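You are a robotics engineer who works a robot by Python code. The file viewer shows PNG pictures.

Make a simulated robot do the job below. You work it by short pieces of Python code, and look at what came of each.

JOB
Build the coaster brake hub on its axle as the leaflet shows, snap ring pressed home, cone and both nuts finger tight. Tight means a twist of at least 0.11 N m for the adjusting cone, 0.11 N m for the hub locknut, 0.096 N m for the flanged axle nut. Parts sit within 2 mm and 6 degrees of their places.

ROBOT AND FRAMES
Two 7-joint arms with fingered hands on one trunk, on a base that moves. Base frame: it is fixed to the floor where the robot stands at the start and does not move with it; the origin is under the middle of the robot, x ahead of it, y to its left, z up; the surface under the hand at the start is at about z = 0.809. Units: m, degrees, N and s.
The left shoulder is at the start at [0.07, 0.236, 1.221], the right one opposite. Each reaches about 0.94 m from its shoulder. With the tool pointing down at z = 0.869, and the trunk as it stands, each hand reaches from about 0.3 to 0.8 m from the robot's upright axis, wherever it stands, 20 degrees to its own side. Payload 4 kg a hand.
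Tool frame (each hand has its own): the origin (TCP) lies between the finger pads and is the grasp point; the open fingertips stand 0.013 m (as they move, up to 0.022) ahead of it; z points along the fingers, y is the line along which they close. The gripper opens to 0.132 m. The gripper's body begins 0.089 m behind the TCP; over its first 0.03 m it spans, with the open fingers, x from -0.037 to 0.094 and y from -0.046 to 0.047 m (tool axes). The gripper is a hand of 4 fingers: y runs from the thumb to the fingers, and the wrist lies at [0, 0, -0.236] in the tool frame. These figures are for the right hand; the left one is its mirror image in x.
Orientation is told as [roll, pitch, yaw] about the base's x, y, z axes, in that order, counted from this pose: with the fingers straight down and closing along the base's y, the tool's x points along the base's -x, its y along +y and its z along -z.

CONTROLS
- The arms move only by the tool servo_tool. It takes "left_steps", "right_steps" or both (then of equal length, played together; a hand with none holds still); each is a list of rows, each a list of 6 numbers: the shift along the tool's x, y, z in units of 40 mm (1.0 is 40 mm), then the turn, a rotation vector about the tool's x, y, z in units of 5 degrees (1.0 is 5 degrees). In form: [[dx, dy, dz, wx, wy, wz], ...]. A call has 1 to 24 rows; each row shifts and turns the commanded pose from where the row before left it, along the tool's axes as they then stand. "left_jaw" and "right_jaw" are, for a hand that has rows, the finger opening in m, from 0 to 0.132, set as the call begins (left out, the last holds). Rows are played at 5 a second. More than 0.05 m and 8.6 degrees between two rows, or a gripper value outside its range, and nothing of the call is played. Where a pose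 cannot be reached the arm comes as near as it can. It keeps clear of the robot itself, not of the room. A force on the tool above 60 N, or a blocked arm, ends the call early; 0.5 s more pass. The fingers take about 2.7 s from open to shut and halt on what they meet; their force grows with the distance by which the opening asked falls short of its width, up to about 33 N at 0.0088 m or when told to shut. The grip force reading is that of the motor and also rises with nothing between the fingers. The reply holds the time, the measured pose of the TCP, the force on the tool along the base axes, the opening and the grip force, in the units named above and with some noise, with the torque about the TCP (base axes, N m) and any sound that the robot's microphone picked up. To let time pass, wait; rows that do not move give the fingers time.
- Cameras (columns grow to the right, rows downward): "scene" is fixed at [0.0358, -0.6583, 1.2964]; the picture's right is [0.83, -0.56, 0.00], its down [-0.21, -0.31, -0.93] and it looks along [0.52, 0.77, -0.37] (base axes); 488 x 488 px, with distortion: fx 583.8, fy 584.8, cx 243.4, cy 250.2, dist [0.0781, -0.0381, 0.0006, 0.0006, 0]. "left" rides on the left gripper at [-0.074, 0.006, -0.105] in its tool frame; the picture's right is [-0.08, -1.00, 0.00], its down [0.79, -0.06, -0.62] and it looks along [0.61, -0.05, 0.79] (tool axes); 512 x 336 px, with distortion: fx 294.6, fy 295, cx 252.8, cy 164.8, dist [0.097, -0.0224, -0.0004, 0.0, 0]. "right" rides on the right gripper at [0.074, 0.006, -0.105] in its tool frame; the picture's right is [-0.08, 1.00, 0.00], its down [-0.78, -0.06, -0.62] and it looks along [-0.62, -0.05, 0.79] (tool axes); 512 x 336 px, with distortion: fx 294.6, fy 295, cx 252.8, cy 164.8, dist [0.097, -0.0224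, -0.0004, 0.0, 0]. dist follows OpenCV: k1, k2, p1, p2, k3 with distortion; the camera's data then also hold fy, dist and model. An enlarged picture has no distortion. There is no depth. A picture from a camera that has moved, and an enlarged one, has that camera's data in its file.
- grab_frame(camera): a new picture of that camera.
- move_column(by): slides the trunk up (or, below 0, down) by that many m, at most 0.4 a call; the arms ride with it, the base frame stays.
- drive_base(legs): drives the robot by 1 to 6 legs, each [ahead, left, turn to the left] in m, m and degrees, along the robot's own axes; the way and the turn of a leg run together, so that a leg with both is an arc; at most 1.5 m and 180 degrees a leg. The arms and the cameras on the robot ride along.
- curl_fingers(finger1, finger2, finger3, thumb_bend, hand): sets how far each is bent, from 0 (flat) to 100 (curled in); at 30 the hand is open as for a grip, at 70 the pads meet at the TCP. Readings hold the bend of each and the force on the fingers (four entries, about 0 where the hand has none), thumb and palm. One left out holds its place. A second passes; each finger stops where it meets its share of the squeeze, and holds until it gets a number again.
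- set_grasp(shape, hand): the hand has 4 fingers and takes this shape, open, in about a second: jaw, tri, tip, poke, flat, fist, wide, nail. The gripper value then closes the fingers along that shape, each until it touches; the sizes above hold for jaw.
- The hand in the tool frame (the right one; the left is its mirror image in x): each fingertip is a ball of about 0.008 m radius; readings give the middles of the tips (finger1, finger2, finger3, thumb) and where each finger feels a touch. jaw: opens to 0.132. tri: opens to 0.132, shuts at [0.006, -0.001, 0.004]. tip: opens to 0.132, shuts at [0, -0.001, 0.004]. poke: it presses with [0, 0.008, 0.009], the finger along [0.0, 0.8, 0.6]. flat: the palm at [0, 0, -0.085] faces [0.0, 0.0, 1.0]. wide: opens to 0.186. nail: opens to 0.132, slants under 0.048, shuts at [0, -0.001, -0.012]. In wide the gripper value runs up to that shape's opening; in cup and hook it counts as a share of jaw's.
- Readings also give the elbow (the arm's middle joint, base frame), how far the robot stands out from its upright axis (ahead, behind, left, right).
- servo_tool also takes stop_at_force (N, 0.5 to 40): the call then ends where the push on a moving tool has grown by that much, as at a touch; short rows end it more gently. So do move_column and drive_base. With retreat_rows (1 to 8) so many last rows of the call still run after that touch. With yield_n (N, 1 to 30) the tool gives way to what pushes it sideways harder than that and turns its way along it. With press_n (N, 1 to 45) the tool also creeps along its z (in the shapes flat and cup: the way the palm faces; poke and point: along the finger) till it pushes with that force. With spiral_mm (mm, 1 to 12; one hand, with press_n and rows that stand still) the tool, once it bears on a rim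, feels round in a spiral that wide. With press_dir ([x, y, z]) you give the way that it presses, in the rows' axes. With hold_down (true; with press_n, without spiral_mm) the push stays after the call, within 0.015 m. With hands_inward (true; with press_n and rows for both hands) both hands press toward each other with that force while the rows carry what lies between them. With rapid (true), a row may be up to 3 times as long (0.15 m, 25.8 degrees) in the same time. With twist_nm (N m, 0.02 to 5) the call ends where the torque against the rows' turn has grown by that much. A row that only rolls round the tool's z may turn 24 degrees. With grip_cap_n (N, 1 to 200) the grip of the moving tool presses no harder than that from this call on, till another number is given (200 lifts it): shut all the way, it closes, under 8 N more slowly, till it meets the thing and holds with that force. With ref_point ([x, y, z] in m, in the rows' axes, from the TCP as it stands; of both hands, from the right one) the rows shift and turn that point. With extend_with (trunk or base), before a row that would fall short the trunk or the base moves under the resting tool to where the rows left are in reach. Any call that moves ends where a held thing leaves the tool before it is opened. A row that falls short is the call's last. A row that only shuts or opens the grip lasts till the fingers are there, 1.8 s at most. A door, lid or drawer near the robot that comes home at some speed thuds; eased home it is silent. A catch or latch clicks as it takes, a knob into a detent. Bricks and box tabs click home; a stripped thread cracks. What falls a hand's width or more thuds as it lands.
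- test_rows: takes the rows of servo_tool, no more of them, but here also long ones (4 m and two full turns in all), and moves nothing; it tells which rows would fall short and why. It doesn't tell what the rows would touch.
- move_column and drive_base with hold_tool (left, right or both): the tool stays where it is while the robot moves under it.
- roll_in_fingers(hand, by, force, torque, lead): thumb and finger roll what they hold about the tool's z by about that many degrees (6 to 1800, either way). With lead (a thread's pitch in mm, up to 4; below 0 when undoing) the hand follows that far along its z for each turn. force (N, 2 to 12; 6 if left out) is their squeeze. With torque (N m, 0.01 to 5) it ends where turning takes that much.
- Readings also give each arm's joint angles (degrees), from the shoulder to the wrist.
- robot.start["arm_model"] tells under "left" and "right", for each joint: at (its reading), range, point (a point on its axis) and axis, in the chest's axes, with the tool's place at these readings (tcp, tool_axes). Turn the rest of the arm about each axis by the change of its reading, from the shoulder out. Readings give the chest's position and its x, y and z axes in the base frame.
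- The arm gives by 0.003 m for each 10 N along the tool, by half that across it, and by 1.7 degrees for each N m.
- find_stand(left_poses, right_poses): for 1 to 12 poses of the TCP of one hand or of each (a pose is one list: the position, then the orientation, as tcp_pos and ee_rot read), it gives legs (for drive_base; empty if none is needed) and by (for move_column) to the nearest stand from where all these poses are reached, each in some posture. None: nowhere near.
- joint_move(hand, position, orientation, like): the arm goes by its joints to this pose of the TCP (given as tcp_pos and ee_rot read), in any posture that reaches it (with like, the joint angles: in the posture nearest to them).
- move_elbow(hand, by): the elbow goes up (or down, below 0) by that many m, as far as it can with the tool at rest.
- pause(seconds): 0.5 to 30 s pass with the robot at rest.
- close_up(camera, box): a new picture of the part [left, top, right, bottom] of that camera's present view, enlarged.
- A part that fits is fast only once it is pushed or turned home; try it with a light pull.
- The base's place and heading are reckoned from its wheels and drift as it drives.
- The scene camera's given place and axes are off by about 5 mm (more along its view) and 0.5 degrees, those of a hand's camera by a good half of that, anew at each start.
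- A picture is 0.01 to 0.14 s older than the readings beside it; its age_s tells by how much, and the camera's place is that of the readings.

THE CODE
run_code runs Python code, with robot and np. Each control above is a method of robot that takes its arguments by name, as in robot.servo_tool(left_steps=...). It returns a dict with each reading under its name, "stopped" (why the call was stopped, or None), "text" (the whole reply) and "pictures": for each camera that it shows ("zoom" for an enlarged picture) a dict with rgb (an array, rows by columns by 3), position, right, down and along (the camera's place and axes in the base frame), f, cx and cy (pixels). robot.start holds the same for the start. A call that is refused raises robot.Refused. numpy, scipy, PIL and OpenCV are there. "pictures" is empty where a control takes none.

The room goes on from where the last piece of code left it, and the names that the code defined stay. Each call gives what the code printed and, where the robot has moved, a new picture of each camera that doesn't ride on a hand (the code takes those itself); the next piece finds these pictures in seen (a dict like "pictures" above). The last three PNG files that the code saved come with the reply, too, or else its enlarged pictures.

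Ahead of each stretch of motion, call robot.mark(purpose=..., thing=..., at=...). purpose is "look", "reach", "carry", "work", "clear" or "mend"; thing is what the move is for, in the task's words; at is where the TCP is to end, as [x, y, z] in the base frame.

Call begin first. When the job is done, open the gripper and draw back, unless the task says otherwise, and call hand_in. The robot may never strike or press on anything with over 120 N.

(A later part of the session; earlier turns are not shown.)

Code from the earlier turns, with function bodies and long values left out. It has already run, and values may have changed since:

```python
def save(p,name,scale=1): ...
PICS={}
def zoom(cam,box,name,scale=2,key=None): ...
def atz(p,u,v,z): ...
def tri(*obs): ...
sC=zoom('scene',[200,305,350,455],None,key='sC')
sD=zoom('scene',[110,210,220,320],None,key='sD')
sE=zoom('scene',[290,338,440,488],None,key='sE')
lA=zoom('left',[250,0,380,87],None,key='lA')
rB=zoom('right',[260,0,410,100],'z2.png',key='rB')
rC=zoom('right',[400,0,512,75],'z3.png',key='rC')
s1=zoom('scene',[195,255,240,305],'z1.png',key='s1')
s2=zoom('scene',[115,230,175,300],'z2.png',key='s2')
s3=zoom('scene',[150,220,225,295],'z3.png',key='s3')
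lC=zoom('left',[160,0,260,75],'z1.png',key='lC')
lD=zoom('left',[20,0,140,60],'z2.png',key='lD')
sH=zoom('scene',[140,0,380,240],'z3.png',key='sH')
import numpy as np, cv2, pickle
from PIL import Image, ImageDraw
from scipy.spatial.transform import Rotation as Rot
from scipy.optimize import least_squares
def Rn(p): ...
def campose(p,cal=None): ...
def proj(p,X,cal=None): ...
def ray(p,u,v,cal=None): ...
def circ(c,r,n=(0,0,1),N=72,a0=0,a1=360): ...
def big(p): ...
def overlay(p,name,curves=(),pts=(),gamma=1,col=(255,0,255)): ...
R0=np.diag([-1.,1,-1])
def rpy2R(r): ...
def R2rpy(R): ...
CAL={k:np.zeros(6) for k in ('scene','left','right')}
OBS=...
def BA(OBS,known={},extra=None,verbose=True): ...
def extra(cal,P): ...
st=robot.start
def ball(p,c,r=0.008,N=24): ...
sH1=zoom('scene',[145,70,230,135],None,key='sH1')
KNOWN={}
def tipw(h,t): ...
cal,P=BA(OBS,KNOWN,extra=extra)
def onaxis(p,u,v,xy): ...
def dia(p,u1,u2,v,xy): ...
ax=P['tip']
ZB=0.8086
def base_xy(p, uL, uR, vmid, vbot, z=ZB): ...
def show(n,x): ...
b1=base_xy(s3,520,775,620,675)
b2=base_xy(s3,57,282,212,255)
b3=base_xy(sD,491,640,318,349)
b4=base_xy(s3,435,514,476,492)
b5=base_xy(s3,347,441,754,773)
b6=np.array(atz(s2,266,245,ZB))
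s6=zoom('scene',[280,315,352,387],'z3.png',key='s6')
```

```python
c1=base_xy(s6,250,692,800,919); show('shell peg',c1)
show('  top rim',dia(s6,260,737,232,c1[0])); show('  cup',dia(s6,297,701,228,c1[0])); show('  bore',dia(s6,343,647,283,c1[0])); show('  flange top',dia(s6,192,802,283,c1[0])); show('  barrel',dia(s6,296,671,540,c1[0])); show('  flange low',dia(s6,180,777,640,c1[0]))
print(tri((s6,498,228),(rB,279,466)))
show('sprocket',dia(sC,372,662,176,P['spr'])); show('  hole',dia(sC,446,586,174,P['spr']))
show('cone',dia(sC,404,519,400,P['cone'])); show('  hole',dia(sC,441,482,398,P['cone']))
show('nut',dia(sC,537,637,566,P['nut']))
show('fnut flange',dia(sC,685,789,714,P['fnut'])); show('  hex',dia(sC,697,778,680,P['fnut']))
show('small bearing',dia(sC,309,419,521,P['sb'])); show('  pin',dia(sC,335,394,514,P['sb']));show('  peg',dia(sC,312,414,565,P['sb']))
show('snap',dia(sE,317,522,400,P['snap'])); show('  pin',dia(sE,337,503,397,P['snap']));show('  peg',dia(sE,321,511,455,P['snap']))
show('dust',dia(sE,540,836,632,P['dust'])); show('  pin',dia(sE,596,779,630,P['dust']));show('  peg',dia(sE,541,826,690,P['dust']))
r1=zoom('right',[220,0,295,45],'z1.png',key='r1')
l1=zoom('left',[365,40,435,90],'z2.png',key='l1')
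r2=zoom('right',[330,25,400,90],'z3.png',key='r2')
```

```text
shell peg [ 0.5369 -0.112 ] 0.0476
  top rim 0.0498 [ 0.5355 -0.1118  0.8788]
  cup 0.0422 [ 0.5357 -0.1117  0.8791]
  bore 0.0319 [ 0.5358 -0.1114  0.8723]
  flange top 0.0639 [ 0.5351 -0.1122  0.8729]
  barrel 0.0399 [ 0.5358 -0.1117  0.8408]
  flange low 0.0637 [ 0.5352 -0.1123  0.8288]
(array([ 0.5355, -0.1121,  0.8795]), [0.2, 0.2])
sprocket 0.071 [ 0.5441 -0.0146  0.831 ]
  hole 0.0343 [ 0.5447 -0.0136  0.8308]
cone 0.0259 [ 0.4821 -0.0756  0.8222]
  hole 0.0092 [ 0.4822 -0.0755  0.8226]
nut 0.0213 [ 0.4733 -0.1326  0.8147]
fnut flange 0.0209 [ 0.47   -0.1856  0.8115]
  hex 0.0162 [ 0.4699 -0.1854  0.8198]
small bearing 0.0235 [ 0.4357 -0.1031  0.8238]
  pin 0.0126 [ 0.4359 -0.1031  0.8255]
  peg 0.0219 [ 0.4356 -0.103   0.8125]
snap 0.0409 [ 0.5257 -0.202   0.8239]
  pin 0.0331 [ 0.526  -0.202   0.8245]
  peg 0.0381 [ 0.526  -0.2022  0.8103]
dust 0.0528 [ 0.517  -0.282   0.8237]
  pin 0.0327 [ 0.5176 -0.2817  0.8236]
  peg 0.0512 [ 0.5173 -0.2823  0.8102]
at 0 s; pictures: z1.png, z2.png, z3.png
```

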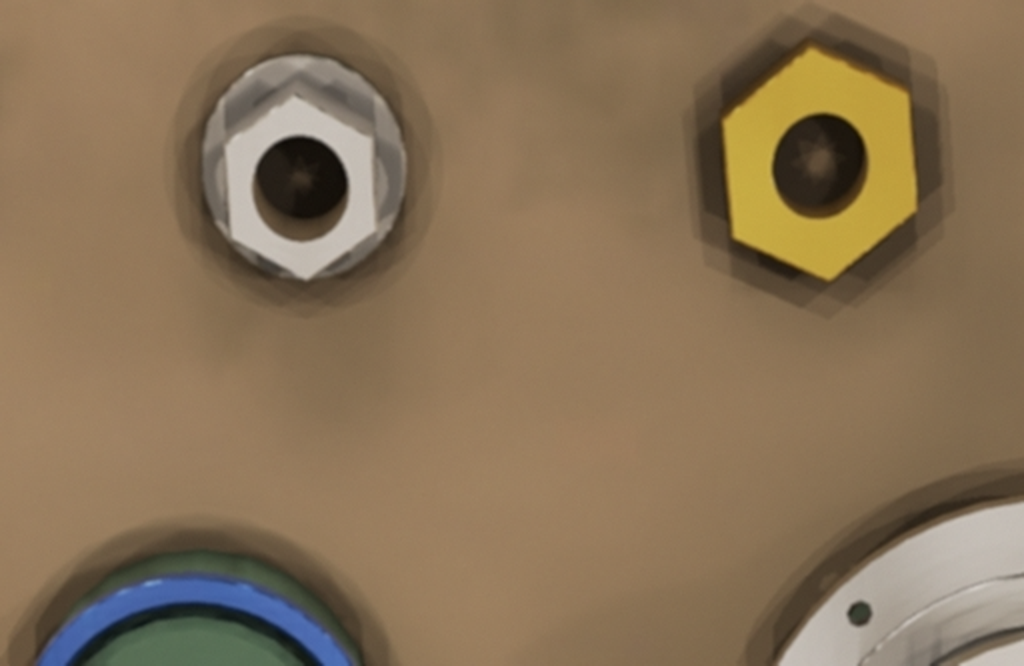

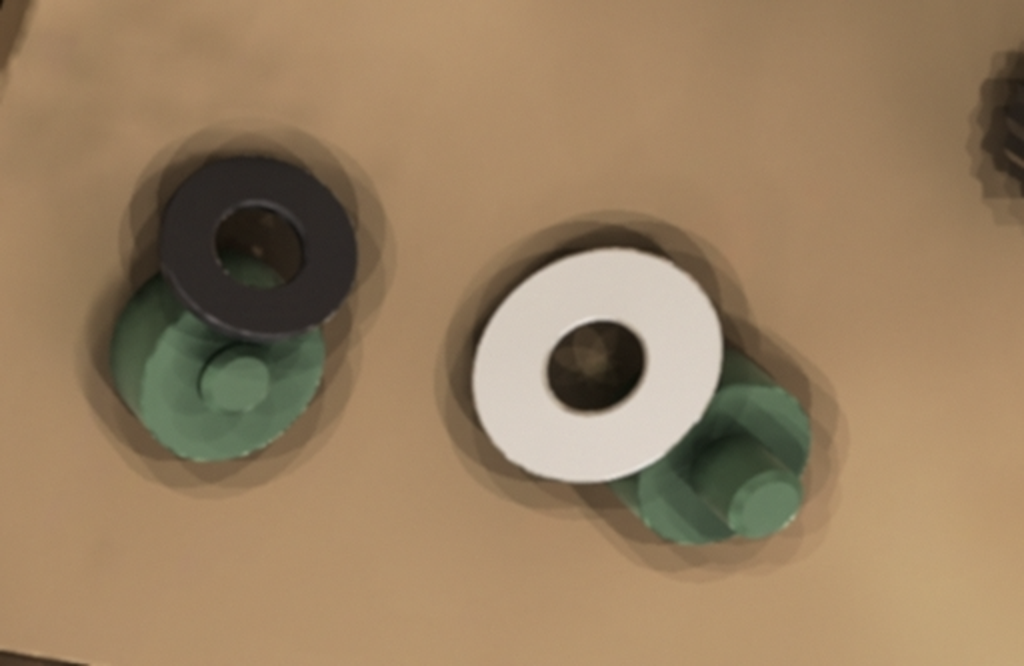

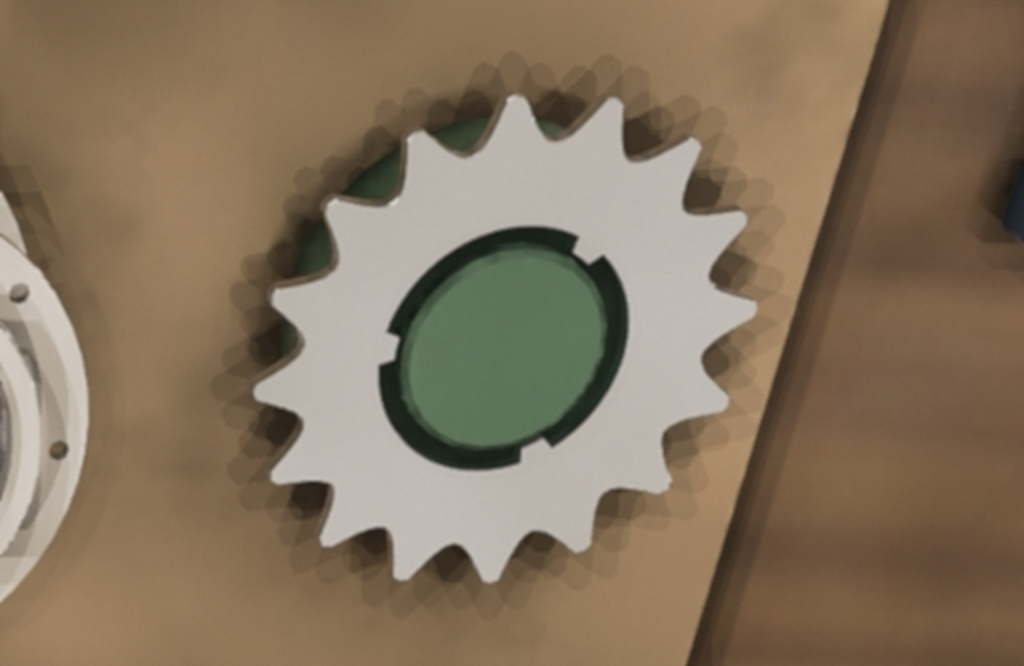

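```python
lib2=r'''
from scipy.spatial.transform import Slerp
S={}; CMD={}; LOG=[]
def upd(r):
    for k,v in r.items():
        if k not in ('pictures',): S[k]=v
    LOG.append({k:v for k,v in r.items() if k not in ('pictures','text')})
    return r
def pose(h): return np.array(S[h+'_tcp_pos'],float),rpy2R(S[h+'_ee_rot'])
def sync(h): CMD[h]=pose(h)
def ori(h,yaw,tilt=0,roll=0):
    # tilt>0 raises the camera side (about the closing line)
    sg=1 if h=='left' else -1
    return Rot.from_euler('z',yaw,degrees=True).as_matrix()@R0@Rot.from_euler('y',-sg*tilt,degrees=True).as_matrix()@Rot.from_euler('x',roll,degrees=True).as_matrix()
def plan(start,wps,v=0.04,w=7.0,acc=0.016,N=None):
    # wps: (pos,R[,blend[,speed per row]])
    Ps=[np.array(start[0],float)];Rs=[start[1]];Bl=[0];V=[v]
    for q in wps:
        Ps.append(np.array(q[0],float)); Rs.append(q[1] if q[1] is not None else Rs[-1]); Bl.append(q[2] if len(q)>2 else 0.03); V.append(q[3] if len(q)>3 else v)
    n=len(Ps)-1; k=v/np.radians(w)
    rv=[Rot.from_matrix(Rs[i].T@Rs[i+1]).as_rotvec() for i in range(n)]
    L=[max(np.linalg.norm(Ps[i+1]-Ps[i]),k*np.linalg.norm(rv[i]),1e-6) for i in range(n)]
    def at(i,u): return Ps[i]+(Ps[i+1]-Ps[i])*u, Rs[i]@Rot.from_rotvec(rv[i]*u).as_matrix()
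    def mix(a,b,u): return a[0]+(b[0]-a[0])*u, a[1]@Rot.from_rotvec(Rot.from_matrix(a[1].T@b[1]).as_rotvec()*u).as_matrix()
    D=[];VV=[]
    for i in range(n):
        u0=0 if i==0 else min(.5,Bl[i]/L[i]); u1=1 if i==n-1 else 1-min(.5,Bl[i+1]/L[i])
        for u in np.linspace(u0,u1,25): D.append(at(i,u)); VV.append(V[i+1])
        if i<n-1:
            a=at(i,u1);b=at(i,1);c=at(i+1,min(.5,Bl[i+1]/L[i+1]))
            for u in np.linspace(0,1,17)[1:-1]: D.append(mix(mix(a,b,u),mix(b,c,u),u)); VV.append(min(V[i+1]+(V[i+2]-V[i+1])*u, 0.006+0.8*Bl[i+1]))
    ds=np.array([max(np.linalg.norm(D[j+1][0]-D[j][0]),k*np.linalg.norm(Rot.from_matrix(D[j][1].T@D[j+1][1]).as_rotvec()),1e-9) for j in range(len(D)-1)])
    VV=np.array(VV,float); VV[0]=min(VV[0],0.004); VV[-1]=min(VV[-1],0.002)
    for j in range(len(ds)): VV[j+1]=min(VV[j+1],np.sqrt(VV[j]**2+2*acc*ds[j]))
    for j in range(len(ds)-1,-1,-1): VV[j]=min(VV[j],np.sqrt(VV[j+1]**2+2*acc*ds[j]))
    T=np.r_[0,np.cumsum(2*ds/(VV[1:]+VV[:-1]))]
    N=max(N or 0,int(np.ceil(T[-1])),1); out=[]
    for t in np.linspace(0,T[-1],N+1)[1:]:
        j=min(np.searchsorted(T,t,side='left'),len(T)-1); j=max(j,1)
        out.append(mix(D[j-1],D[j],min(1,(t-T[j-1])/max(T[j]-T[j-1],1e-12))))
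    return out
def torows(start,poses):
    p,R=start; rows=[]
    for q,Q in poses:
        rows.append([float(x) for x in np.r_[R.T@(q-p)/0.04,np.degrees(Rot.from_matrix(R.T@Q).as_rotvec())/5]]); p,R=q,Q
    return rows
def brief(h):
    print(f"t={S['t']} {h} pos",S[h+'_tcp_pos'],'rot',S[h+'_ee_rot'],'F',S[h+'_force'],'M',S[h+'_moment'],'open',S[h+'_opening'],'grip',S[h+'_grasp_force'],'ff',S[h+'_finger forces'],'stopped',S['stopped'])
    print('   tips',S[h+'_fingertips'],'bend',S[h+'_bend'],'q',S[h+'_joint angles'])
    p,R=pose(h); print('   meas-cmd mm',((p-CMD[h][0])*1000).round(1),'deg',np.degrees(Rot.from_matrix(R@CMD[h][1].T).as_rotvec()).round(2))
    ex=[l for l in S['text'].split('\n') if not l.startswith(('left_','right_','t:','trunk travel','robot x','stands out','chest '))]
    if ex: print('   ',ex)
def test(h,wps,start=None,**kw):
    ps=plan(CMD[h],wps,**kw)
    if len(ps)>24: ps=[ps[int(round(i))] for i in np.linspace(len(ps)/24-1,len(ps)-1,24)]
    r=robot.test_rows(**{h+'_steps':torows(CMD[h],ps)}); print(r['text']); return r
def play(h,ps,jaw=None,quiet=False,**kw):
    rows=torows(CMD[h],ps); nch=int(np.ceil(len(rows)/24)); sz=int(np.ceil(len(rows)/nch))
    for i in range(0,len(rows),sz):
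        a={h+'_steps':rows[i:i+sz]}
        if jaw is not None and i==0: a[h+'_jaw']=float(jaw)
        r=upd(robot.servo_tool(**a,**kw))
        CMD[h]=ps[min(i+sz,len(rows))-1]
        if r['stopped']: sync(h); break
    if 'press_n' in kw or 'yield_n' in kw: sync(h)
    if not quiet: brief(h)
    return r
def go(h,wps,jaw=None,v=0.04,w=7.0,acc=0.016,N=None,**kw):
    return play(h,plan(CMD[h],wps,v,w,acc,N),jaw,**kw)
def hold(h,n=1,jaw=None,**kw): return play(h,[CMD[h]]*n,jaw,**kw)
def tipsw(h):
    p,R=pose(h); return p+np.array(S[h+'_fingertips'])@R.T
def frame(cam,name=None,key=None,scale=2):
    p=dict(robot.grab_frame(camera=cam)['pictures'][cam]); p['cam']=cam; p['scale']=scale
    if name: save(p,name,scale)
    if key: PICS[key]=p
    return p
def look(cam,X,size,name=None,key=None):
    # enlarged picture, about size (m) wide, round the point X
    f=frame(cam,scale=1); u,v=proj(f,X); H,W=f['rgb'].shape[:2]
    o,R=campose(f); hw=size/2*f['f']/np.dot(np.array(X)-o,R[:,2]); hw=min(hw,W/2); hh=hw*H/W
    u=min(max(u,hw),W-hw); v=min(max(v,hh),H-hh)
    return zoom(cam,[max(0,round(u-hw)),max(0,round(v-hh)),min(W,round(u+hw)),min(H,round(v+hh))],name,key=key)
def mark(purpose,thing,at): robot.mark(purpose=purpose,thing=thing,at=[float(round(x,4)) for x in at])
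'''
exec(lib2)
upd(robot.start); sync('left'); sync('right')
AX=np.array([0.5141,0.1264])
for nm,pt in (('lug1',tri((s1,380,535),(rC,857,233))),('lug2',tri((s1,622,481),(rC,782,385),(lA,599,106))),('lug3',(atz(lA,460,159,0.875),0))):
    d=pt[0][:2]-AX; print(nm,pt,np.linalg.norm(d),np.degrees(np.arctan2(d[1],d[0])))
print('spring peg',atz(s3,815,815,ZB),atz(s1,400,530,ZB))
mark('reach','ball retainer',[0.590,0.318,0.835])
upd(robot.set_grasp(shape='tip',hand='left')); brief('left')
look('scene',pose('left')[0]+[0,0,0.04],0.25,'z1.png');
```

```text
lug1 (array([0.5035, 0.1231, 0.8738]), [0.3, 0.3]) 0.01115650531445624 -162.65649141839626
lug2 (array([0.5244, 0.119 , 0.8752]), [1.1, 0.7, 0.3]) 0.012696088371631364 -35.58002947431289
lug3 (array([0.5153, 0.1386, 0.875 ]), 0) 0.012219046132424919 84.55227326662735
spring peg [0.575  0.2414 0.8086] [0.5767 0.2428 0.8086]
t=0.9 left pos [0.5202, 0.2072, 1.1515] rot [-0.1, 0.1, 0.0] F [0.7, -0.4, 0.0] M [0.0, 0.0, 0.01] open 0.1321 grip 0.0 ff [0.0, 0.0, 0.0, 0.0, 0.0, 0.0] stopped None
   tips [[-0.023, 0.0977, -0.008], [0.0002, 0.0737, 0.0048], [0.0226, 0.0983, -0.0084], [-0.0002, -0.0756, 0.0032]] bend [5.0, 30.0, 5.0, 25.0] q [140.1, 30.2, -121.3, 96.7, -83.8, 41.1, -123.2]
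   meas-cmd mm [ 0.  -0.2  0.3] deg [0. 0. 0.]
at 1 s; pictures: scene, z1.png
```

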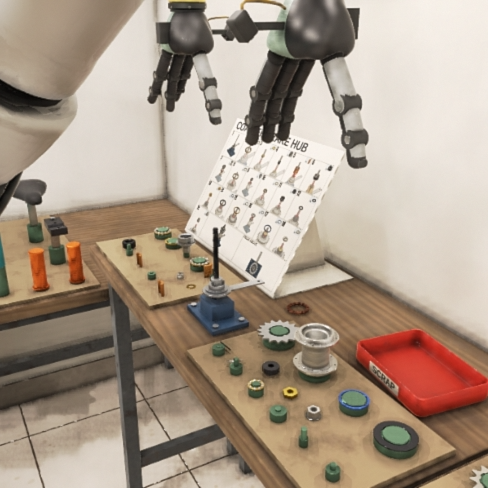

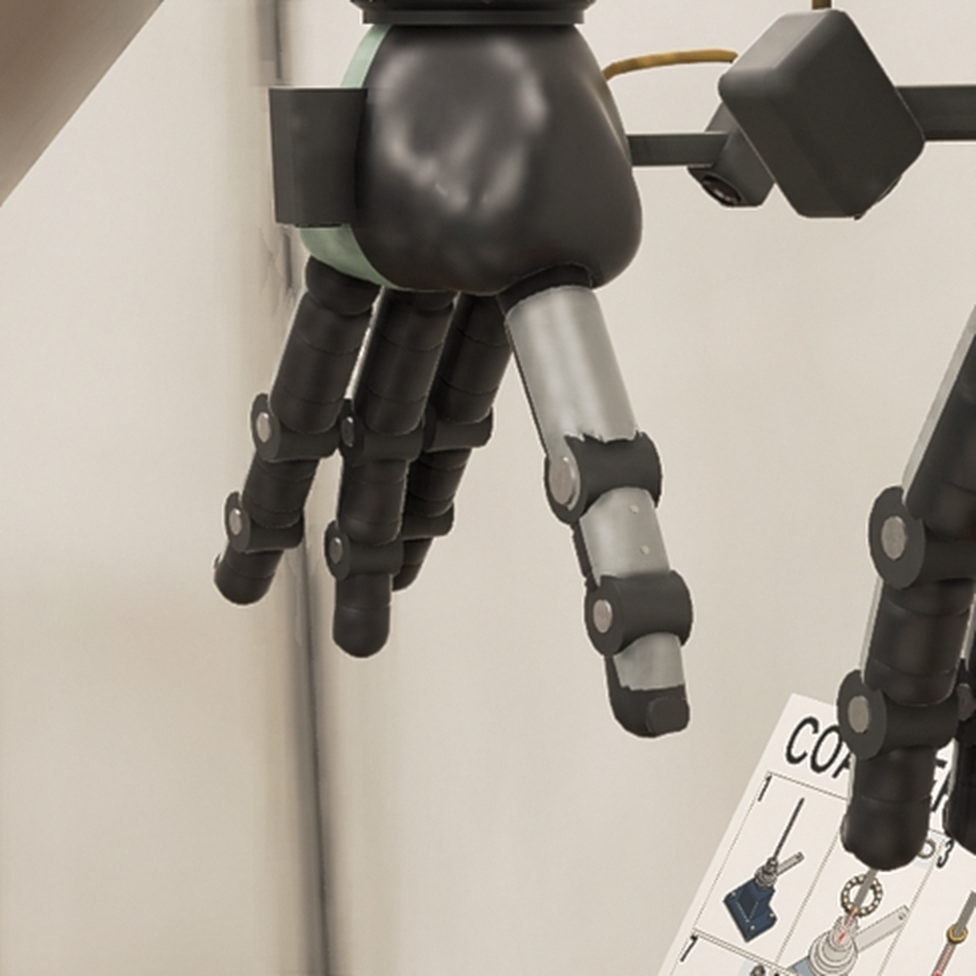

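```python
h='left'
B1=np.array([0.5903,0.3182,0.8233])
def tcp_for(X,R,g): return np.array(X)-R@np.array(g)
g=np.array([0,-0.0005,0.012])
R1=ori(h,90,30); print(R2rpy(R1), R1@[-0.074,0.006,-0.105])
R2=ori(h,60,30)
r=test(h,[(tcp_for(B1+[0,0,0.04],R1,g),R1),(tcp_for(B1,R1,g),R1)])
r=test(h,[(tcp_for(B1+[0,0,0.04],R1,g),R1),(tcp_for(np.r_[AX,0.99],R2,g),R2),(tcp_for(np.r_[AX,0.863],R2,g),R2)])
print({k:v for k,v in r.items() if k!='text'})
p0,Rr=np.array(st['left_tcp_pos']),rpy2R(st['left_ee_rot'])
for u,v,x in ((125,203,.034),(106,419,.0335),(655,280,.013),(719,525,.012)):
    o,d=ray(sH1,u,v); o=Rr.T@(o-p0); d=Rr.T@d; print(o+d*(x-o[0])/d[0])
```

```text
[  0. -30.  90.] [-0.006   0.0116  0.1279]
every row is in reach
left fingertips at the last pose, as now bent (base frame): [[0.491, 0.328, 0.853], [0.516, 0.314, 0.83], [0.492, 0.288, 0.83], [0.666, 0.313, 0.832]]
every row is in reach
left fingertips at the last pose, as now bent (base frame): [[0.433, 0.184, 0.892], [0.447, 0.16, 0.869], [0.413, 0.15, 0.869], [0.576, 0.085, 0.871]]
{'stopped': None, 'every row is in reach': '', 'left fingertips at the last pose, as now bent (base frame)': [[0.433, 0.184, 0.892], [0.447, 0.16, 0.869], [0.413, 0.15, 0.869], [0.576, 0.085, 0.871]], 'pictures': {}}
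[ 0.034   0.0554 -0.0493]
[ 0.0335  0.0666 -0.0174]
[ 0.013  -0.0608 -0.0475]
[ 0.012  -0.0745 -0.0168]
at 1 s; pictures: scene
```

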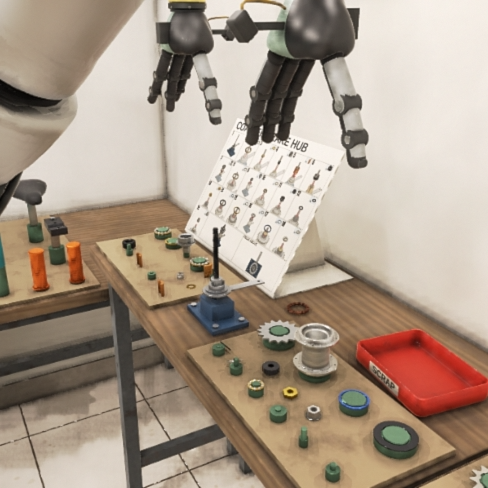

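```python
mark('reach','ball retainer',tcp_for(B1,R1,g))
go(h,[(tcp_for(B1+[-0.01,0,0.13],R1,g),R1,0.06),(tcp_for(B1+[0,0,0.05],R1,g),R1)],jaw=0.054)
f1=frame('left','z1.png',key='f1')
look('scene',pose('left')[0]+[0,0,0.0],0.22,'z2.png',key='f1s');
look('left',B1,0.09,'z3.png',key='f1z');
```

```text
t=5.5 left pos [0.5883, 0.3122, 0.8877] rot [-0.1, -29.9, 89.8] F [-0.2, 0.1, 0.1] M [0.0, 0.01, -0.01] open 0.0536 grip 0.1 ff [0.1, 0.0, 0.0, 0.0, 0.0, 0.0] stopped None
   tips [[-0.0229, 0.1028, -0.012], [0.0, 0.0352, 0.0047], [0.0228, 0.1032, -0.0136], [0.0002, -0.0359, 0.0045]] bend [1.0, 54.0, 1.0, 54.0] q [110.3, 14.8, -139.5, 83.3, -76.0, 10.8, -29.7]
   meas-cmd mm [-1.5  0.   4. ] deg [-0.1  -0.09 -0.25]
    ["left joints allow a turn about the tool's z of: [140.0, -200.0]"]
at 6 s; pictures: scene, z1.png, z2.png, z3.png
```

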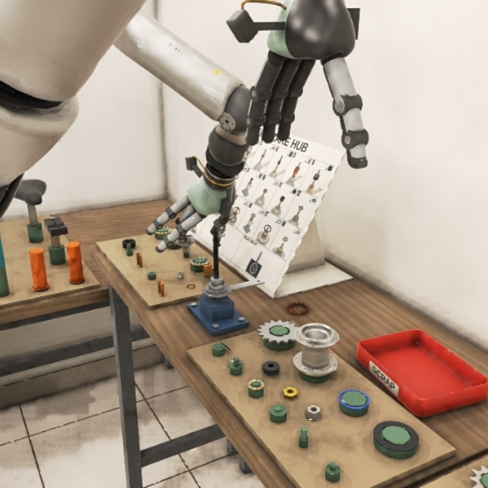

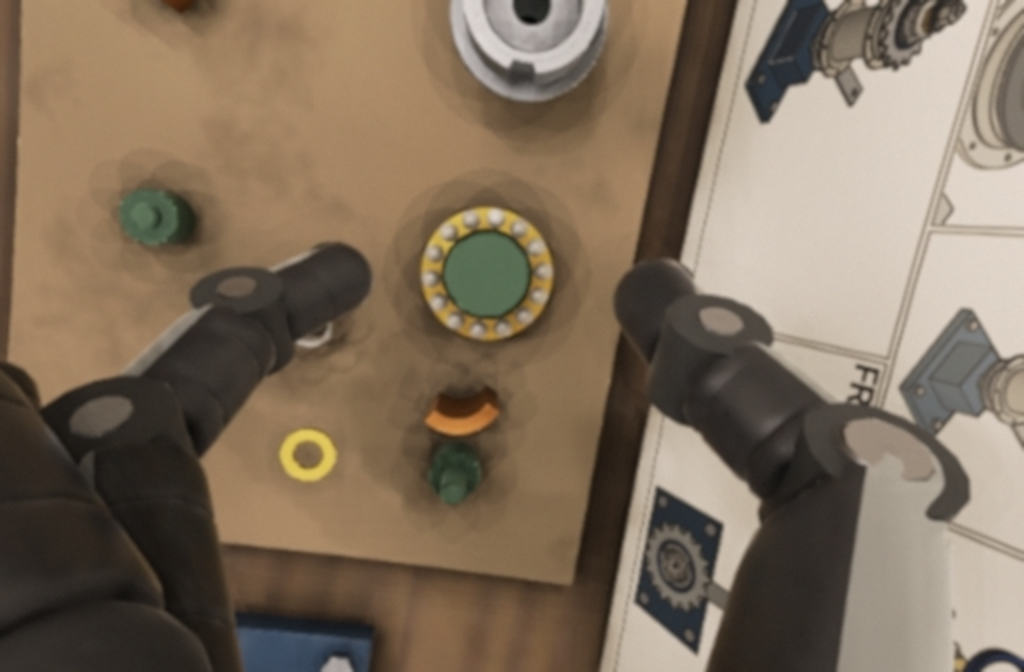

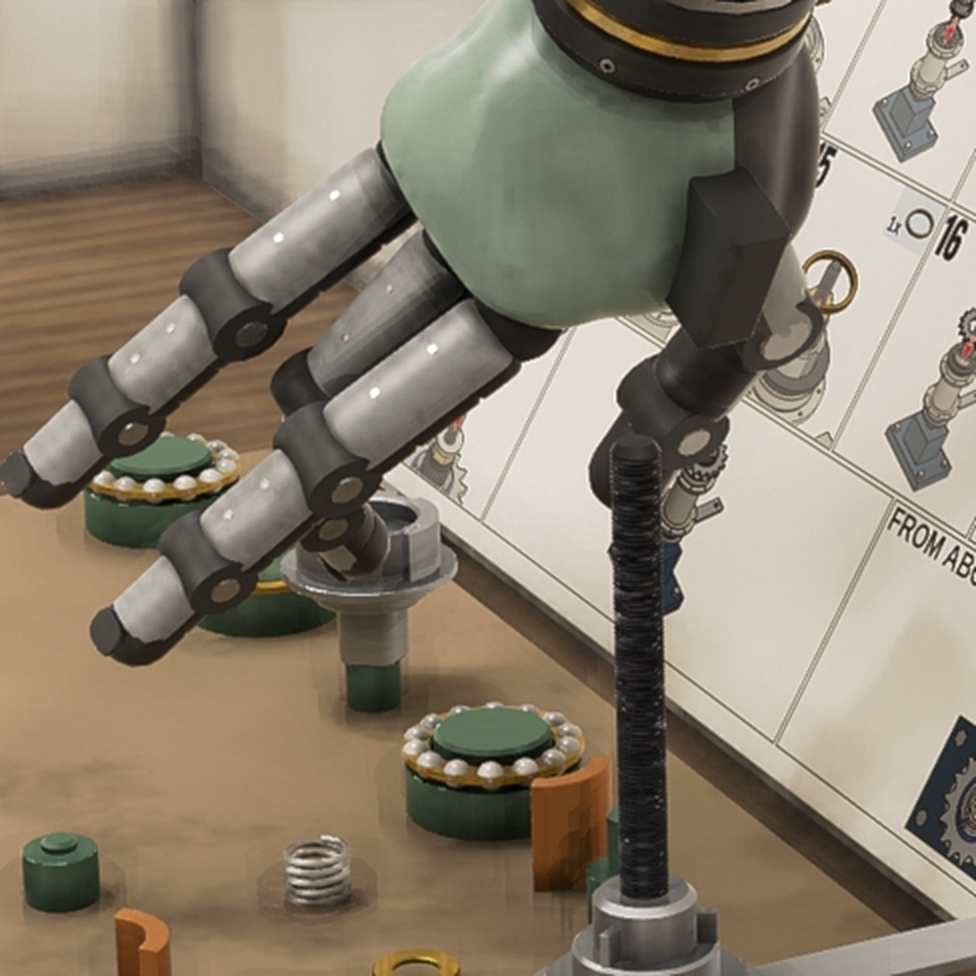

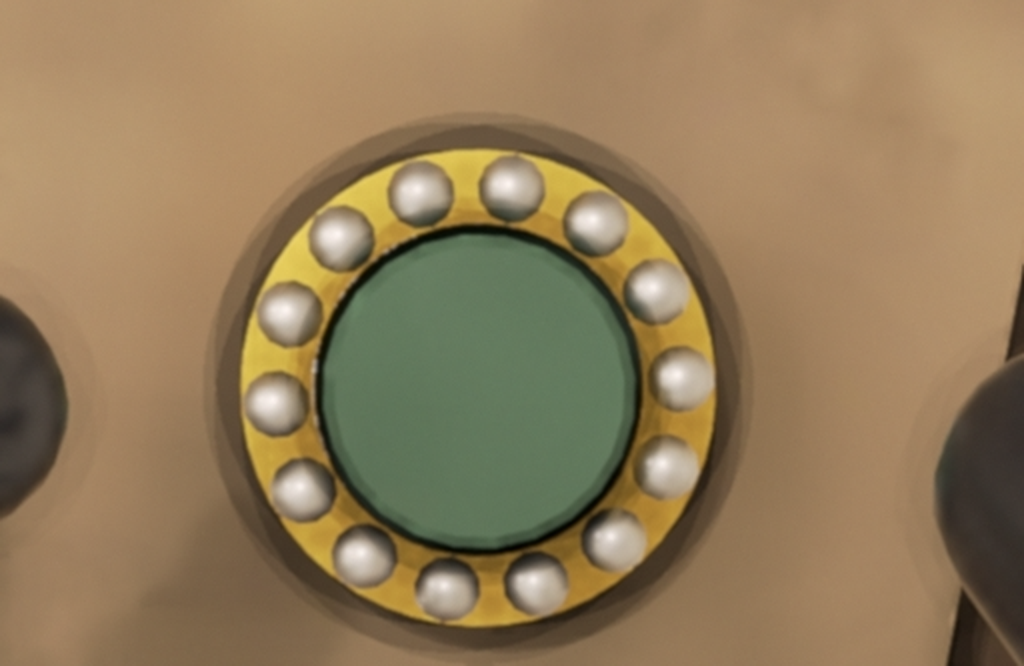

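```python
r=robot.grab_frame(camera='left'); print({k:v for k,v in r.items() if k!='pictures'})
MOUNT={}
for hh in ('left','right'):
    p=dict(st['pictures'][hh]); R=rpy2R(st[hh+'_ee_rot']); MOUNT[hh]=(R.T@(p['position']-np.array(st[hh+'_tcp_pos'])),R.T@Rn(p)); print(MOUNT[hh])
def tcp_of(p):
    t,M=MOUNT[p['cam']]; R=Rn(p)@M.T; return np.array(p['position'])-R@t,R
for p in (PICS['f1'],PICS['f1z'],frame('left')):
    q,R=tcp_of(p); print(q,R2rpy(R),p['age_s'])
print(CMD['left'][0],S['chest position'],S['chest axes'],S['robot x, y, heading'],S['trunk travel left (down, up)'])
```

```text
{'stopped': None, 'text': 'taken', 'taken': ''}
(array([-0.0762,  0.0049, -0.1058]), array([[-0.0781,  0.7861,  0.6131],
       [-0.9969, -0.0624, -0.0469],
       [ 0.0014, -0.6149,  0.7886]]))
(array([ 0.0741,  0.006 , -0.1053]), array([[-0.077 , -0.7824, -0.618 ],
       [ 0.997 , -0.0608, -0.0472],
       [-0.0006, -0.6198,  0.7848]]))
[0.589  0.3096 0.8851] [ -0.0883 -29.7997  89.9121] 0.012
[0.589  0.3096 0.8851] [ -0.0883 -29.7997  89.9121] 0.012
[0.589  0.3096 0.8851] [ -0.0883 -29.7997  89.9121] 0.012
[0.5898 0.3122 0.8837] [0.0045, -0.0004, 1.2187] [[1.0, 0.0, -0.0038], [0.0, 1.0, 0.0001], [0.0038, -0.0001, 1.0]] [-0.0017, 0.0027, -0.1] [-0.7, 0.24]
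at 6 s; pictures: none, as the robot has not moved
```

```python
upd(robot.pause(seconds=0.5)); brief('left')
for hh in ('left','right'):
    p=frame(hh); q,R=pose(hh)
    print(hh,p['position'],R.T@(p['position']-q),(R.T@Rn(p)).T.ravel())
print(S['chest position'],S['chest axes'])
```

```text
t=6.0 left pos [0.5882, 0.3123, 0.8877] rot [-0.1, -29.9, 89.9] F [0.0, 0.7, 0.4] M [-0.01, -0.02, -0.03] open 0.0536 grip 0.1 ff [0.1, 0.0, 0.0, 0.0, 0.0, 0.0] stopped None
   tips [[-0.0229, 0.1028, -0.012], [0.0, 0.0352, 0.0047], [0.0228, 0.1032, -0.0136], [0.0002, -0.0359, 0.0045]] bend [1.0, 54.0, 1.0, 54.0] q [110.3, 14.8, -139.5, 83.3, -76.0, 10.8, -29.7]
   meas-cmd mm [-1.6  0.1  4. ] deg [-0.1  -0.09 -0.15]
left [0.5838 0.3232 1.0148] [-0.0728  0.0042 -0.1048] [-0.0783 -0.9969  0.0024  0.785  -0.0632 -0.6162  0.6145 -0.0464  0.7876]
right [ 0.3807 -0.1646  1.2745] [ 0.074   0.006  -0.1054] [-0.0769  0.997  -0.0007 -0.7831 -0.0608 -0.6189 -0.6172 -0.047   0.7854]
[0.0045, -0.0004, 1.2187] [[1.0, 0.0, -0.0038], [0.0, 1.0, 0.0002], [0.0038, -0.0002, 1.0]]
at 6 s; pictures: scene
```

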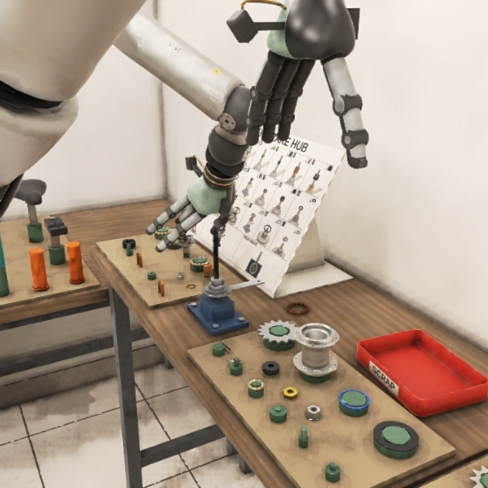

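```python
lib3=r'''
from scipy.ndimage import map_coordinates, gaussian_filter
def edges(p,C,band=0.0012,sig=0.8,pol=0,thr=4):
    # C: closed 3D curve; returns edge pixels (saved scale), strength
    s=p.get('scale',1); q=(proj(p,C)+0.5)/s-0.5
    t=np.gradient(q,axis=0); n=np.c_[t[:,1],-t[:,0]]; n/=np.linalg.norm(n,axis=1)[:,None]+1e-12
    if np.mean(np.sum(n*(q-q.mean(0)),1))<0: n=-n
    o,R=campose(p); b=band*p['f']/np.dot(C.mean(0)-o,R[:,2])
    key='_g%g'%sig
    if key not in p: p[key]=gaussian_filter(p['rgb'].astype(float),(sig,sig,0))
    im=p[key]; d=np.arange(-b,b+.01,0.25)
    XY=q[:,None,:]+d[None,:,None]*n[:,None,:]
    V=np.stack([map_coordinates(im[...,c],[XY[...,1],XY[...,0]],order=1,mode='nearest') for c in range(3)],-1)
    G=(V[:,4:]-V[:,:-4]); g=np.linalg.norm(G,axis=-1)
    if isinstance(pol,(tuple,list)): g=G@np.array(pol,float)
    elif pol: g=pol*G.sum(-1)/1.732
    j=g.argmax(1); st=g.max(1); ok=(j>0)&(j<g.shape[1]-1)&(st>thr)
    H,W=im.shape[:2]; e=q+d[2:-2][j][:,None]*n
    ok&=(e[:,0]>1)&(e[:,0]<W-2)&(e[:,1]>1)&(e[:,1]<H-2)
    return ((e+0.5)*s-0.5)[ok],st[ok]
def rays(p,E):
    s=p.get('scale',1); E=(np.asarray(E,float)+0.5)/s-0.5
    if 'dist' in p:
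        K=np.array([[p['f'],0,p['cx']],[0,p['fy'],p['cy']],[0,0,1]]); xy=cv2.undistortPoints(E[:,None,:],K,np.array(p['dist']))[:,0]
    else: xy=(E-[p['cx'],p['cy']])/p['f']
    o,R=campose(p); d=np.c_[xy,np.ones(len(xy))]@R.T
    return o,d/np.linalg.norm(d,axis=1)[:,None]
def circ_res(p,E,c,r,n):
    # distance (m, at the circle's range) between the rays and the circle, as seen in the picture
    C=circ(c,r,n,180); q=proj(p,C); a=q[:-1]; t=q[1:]-a
    D=E[:,None,:]-a[None]; u=np.clip((D*t).sum(-1)/((t*t).sum(-1)+1e-12),0,1); W=D-u[...,None]*t
    dd=np.linalg.norm(W,axis=-1); j=dd.argmin(1); i=np.arange(len(E))
    sg=np.sign(W[i,j,0]*t[j,1]-W[i,j,1]*t[j,0])
    o,R=campose(p); return sg*dd[i,j]*np.dot(np.array(c)-o,R[:,2])/(p['f']*p.get('scale',1))
def fitc(ps,c,r,n=(0,0,1),free='xyr',band=0.0015,arcs=None,pol=0,it=3,name=None,gamma=1,quiet=False,thr=4):
    if isinstance(ps,dict): ps=[ps]
    c=np.array(c,float); n=np.array(n,float); n=n/np.linalg.norm(n)
    arcs=arcs or [[(0,360)]]*len(ps)
    idx=['xyzrab'.index(k) for k in free]
    for k in range(it):
        Es=[np.vstack([edges(p,circ(c,r,n,max(8,int((a1-a0)/3)),a0,a1),band*(1 if k==0 else .6),pol=pol,thr=thr)[0] for a0,a1 in A]) for p,A in zip(ps,arcs)]
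        def up(x):
            v=np.zeros(6); v[idx]=x; return c+v[:3],r+v[3],Rot.from_rotvec([v[4]*50,v[5]*50,0]).apply(n)
        f=lambda x: np.concatenate([circ_res(p,E,*up(x)) for p,E in zip(ps,Es)])*1000
        s=least_squares(f,np.zeros(len(idx)),x_scale=.001,loss='cauchy',f_scale=0.12,diff_step=None)
        c,r,n=up(s.x)
    e=np.abs(s.fun)
    if not quiet: print('circle',c.round(4),'dia %.2f'%(2000*r),'n',n.round(3),'pts',len(e),'inl',int((e<.15).sum()),'med %.2f'%np.median(e))
    if name:
        for p,E,nm in zip(ps,Es,[name] if isinstance(name,str) else name):
            a=overlay(p,None,[circ(c,r,n,60)],[c],gamma)
            for u,v in E: cv2.circle(a,(int(round(u)),int(round(v))),1,(0,255,0),-1)
            Image.fromarray(a).save(nm)
    return c,r,n
'''
exec(lib3)
PICS['s1']=s1
c,r_,n=fitc(PICS['f1z'],B1,0.021,band=0.004,pol=(-.5,-.5,1),name='z1.png')
fa=look('left',[0.555,0.26,0.815],0.10,'z2.png',key='fa')
fb=look('left',[0.484,0.3255,0.823],0.06,'z3.png',key='fb')
```

```text
circle [0.5887 0.3156 0.8233] dia 36.48 n [0. 0. 1.] pts 95 inl 23 med 0.64
at 6 s; pictures: z1.png, z2.png, z3.png
```

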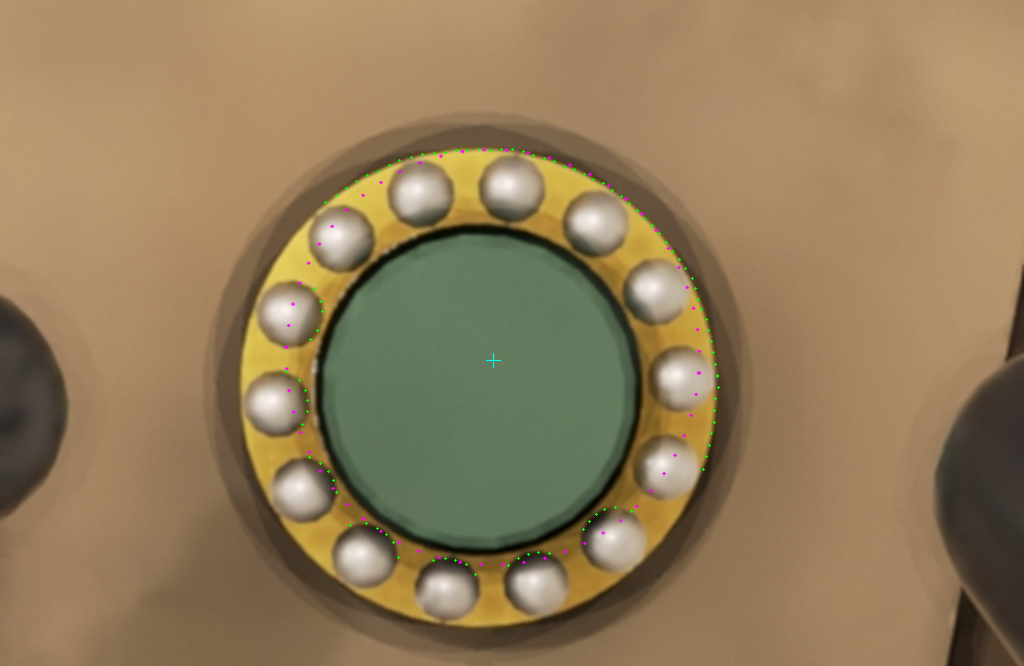

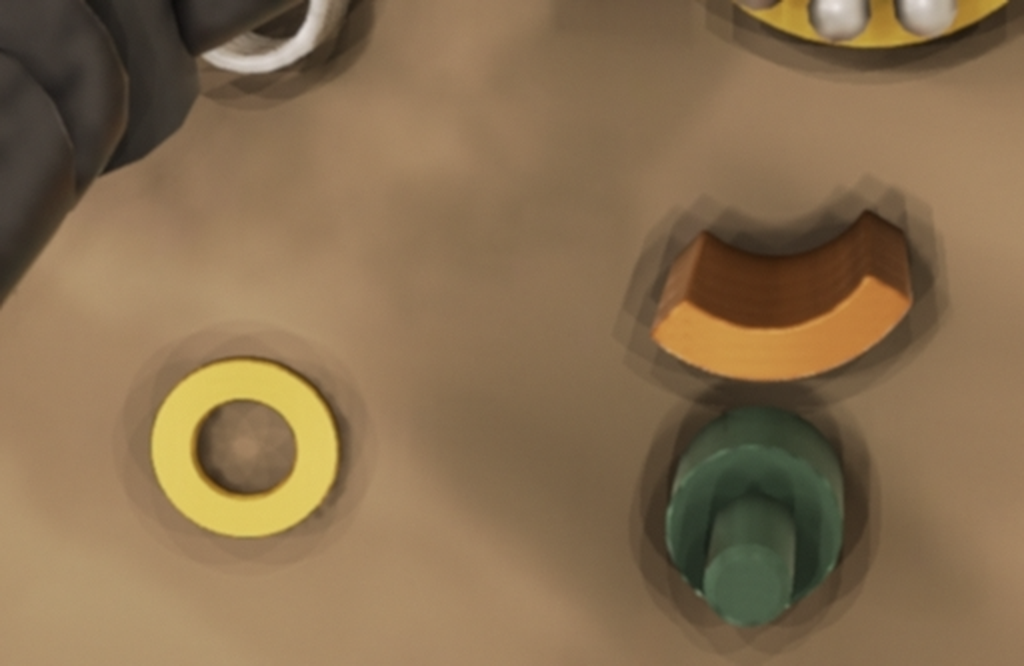

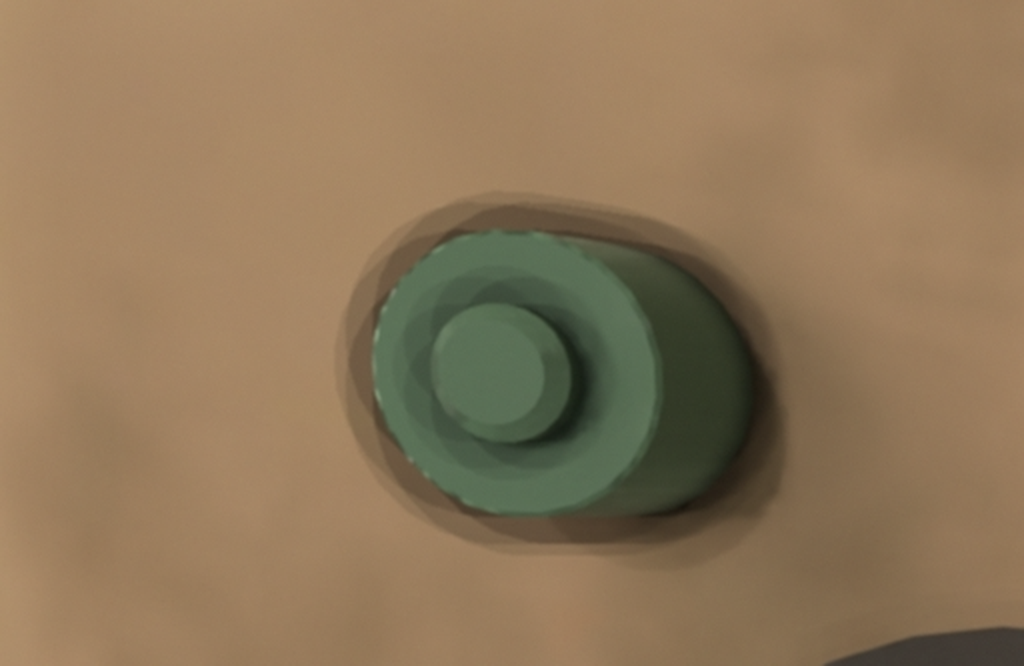

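```python
OBS['b1pin']=[('s3',644,516),('f1z',478,390)]
OBS['brass']=[('s3',534,860),('fa',245,448)]
OBS['pegw'].append(('fb',490,370))
OBS['sh3a']=[('s1',221,217),('fa',652,337)]
OBS['sh3b']=[('s1',228,199),('fa',687,301)]
OBS['sh3c']=[('s1',390,155),('fa',912,300)]
OBS['sh3d']=[('s1',351,154),('fa',869,275)]
cal,P=BA(OBS,KNOWN,extra=extra)
old=dict(CAL); CAL.update(cal)
tw=tipsw('left')
ft=zoom('left',[120,90,380,260],None,key='ft')
overlay(ft,'z1.png',[ball(ft,tw[1],0.008,48),ball(ft,tw[3],0.009,48)],tw,gamma=0.7)
overlay(PICS['f1s'],'z2.png',[ball(PICS['f1s'],t) for t in tw],tw);
```

```text
scene [-0.13 -0.12 -0.18] [ 0.7 -3.4 -3.7] sd [0.09 0.09 0.11] [1.4 1.3 3.2]
left [-0.12  0.15  0.25] [1.9 0.2 0.8] sd [0.19 0.1  0.1 ] [0.8 1.  0.7]
right [-0.1  -0.05 -0.03] [-0.3  0.4 -0.4] sd [0.25 0.17 0.11] [1.7 1.8 1.5]
tip [0.5138 0.1256 0.9698] [('sA', 0.03), ('lA', 0.15), ('s3', 0.16)] [0.4 0.7 0.6]
boltA [0.4939 0.1724 0.814 ] [('sB', 0.13), ('lA', 0.02), ('rC', 0.07)] [0.7 0.7 1. ]
boltB [0.4849 0.0823 0.814 ] [('sB', 0.45), ('lA', 0.23)] [0.8 0.8 1. ]
boltC [0.5347 0.0777 0.8141] [('sB', 0.1), ('rC', 0.06)] [0.8 0.9 1.1]
cone [ 0.4819 -0.0771  0.8228] [('sC', 0.21), ('lB', 0.11), ('rB', 0.02)] [1.  1.1 1.1]
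nut [ 0.4729 -0.134   0.8156] [('sC', 0.14), ('lB', 0.12), ('rB', 0.24), ('rA', 0.1)] [1.1 1.2 1.2]
fnut [ 0.4694 -0.1869  0.8206] [('sC', 0.22), ('sE', 0.24), ('rA', 0.31)] [1.2 1.4 1.2]
snap [ 0.5258 -0.2033  0.8248] [('sE', 0.12), ('rA', 0.11)] [1.1 1.5 1.2]
dust [ 0.5175 -0.2832  0.824 ] [('sE', 0.15), ('rA', 0.15)] [1.3 1.7 1.3]
spr [ 0.5444 -0.0147  0.8319] [('sC', 0.05), ('rB', 0.04)] [0.9 1.1 1.2]
sb [ 0.4354 -0.1046  0.8261] [('sC', 0.08), ('lB', 0.06)] [1.1 1.1 1.1]
pegbw [0.4471 0.013  0.8232] [('sC', 0.14), ('lB', 0.18), ('lA', 0.37)] [0.9 0.9 1. ]
pegsw [ 0.4412 -0.0455  0.8322] [('sC', 0.28), ('lB', 0.16)] [1. 1. 1.]
pegn [ 0.4294 -0.1632  0.824 ] [('sC', 0.14), ('lB', 0.09)] [1.2 1.3 1.2]
pegcl [0.4985 0.4634 0.8328] [('s2', 0.06), ('lD', 0.05)] [0.7 0.6 1. ]
pegw [0.4842 0.324  0.823 ] [('s2', 0.15), ('lC', 0.05), ('fb', 0.11)] [0.6 0.5 1. ]
bcL [0.4286 0.2192 0.8085] [('sD', 0.18), ('lC', 0.14)] [0.8 0.6 1. ]
shA1 [0.4629 0.2409 0.8348] [('s2', 0.06), ('lC', 0.03)] [0.7 0.6 0.9]
shA2 [0.4651 0.2577 0.8348] [('s2', 0.23), ('lC', 0.18)] [0.7 0.6 0.9]
shB1 [0.4875 0.389  0.8348] [('s2', 0.05), ('lD', 0.02)] [0.6 0.6 0.9]
shB2 [0.4892 0.4057 0.8348] [('s2', 0.12), ('lD', 0.08)] [0.6 0.6 0.9]
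bcR [0.61   0.0299 0.8086] [('sC', 0.17), ('rB', 0.13)] [1.  1.1 1.1]
L3 [0.4972 0.2811 1.1461] [('sH1', 0.32)] 
L2 [0.5202 0.2811 1.1461] [('sH1', 0.13)] 
L1 [0.5432 0.2811 1.146 ] [('sH1', 0.19)] 
R1 [ 0.4313 -0.0966  1.1641] [('sH2', 0.12)] 
R2 [ 0.4543 -0.0966  1.164 ] [('sH2', 0.23)] 
R3 [ 0.4773 -0.0966  1.1639] [('sH2', 0.31)] 
b1pin [0.5884 0.3134 0.829 ] [('s3', 0.07), ('f1z', 0.07)] [0.7 0.6 1.1]
brass [0.5298 0.2459 0.8108] [('s3', 0.07), ('fa', 0.06)] [0.7 0.5 1. ]
sh3a [0.5717 0.267  0.8351] [('s1', 0.06), ('fa', 0.06)] [0.7 0.6 1. ]
sh3b [0.5747 0.2705 0.8352] [('s1', 0.08), ('fa', 0.08)] [0.7 0.6 1. ]
sh3c [0.5945 0.2715 0.8349] [('s1', 0.01), ('fa', 0.01)] [0.7 0.6 1. ]
sh3d [0.5908 0.2735 0.8352] [('s1', 0.26), ('fa', 0.23)] [0.7 0.6 1. ]
at 6 s; pictures: z1.png, z2.png
```

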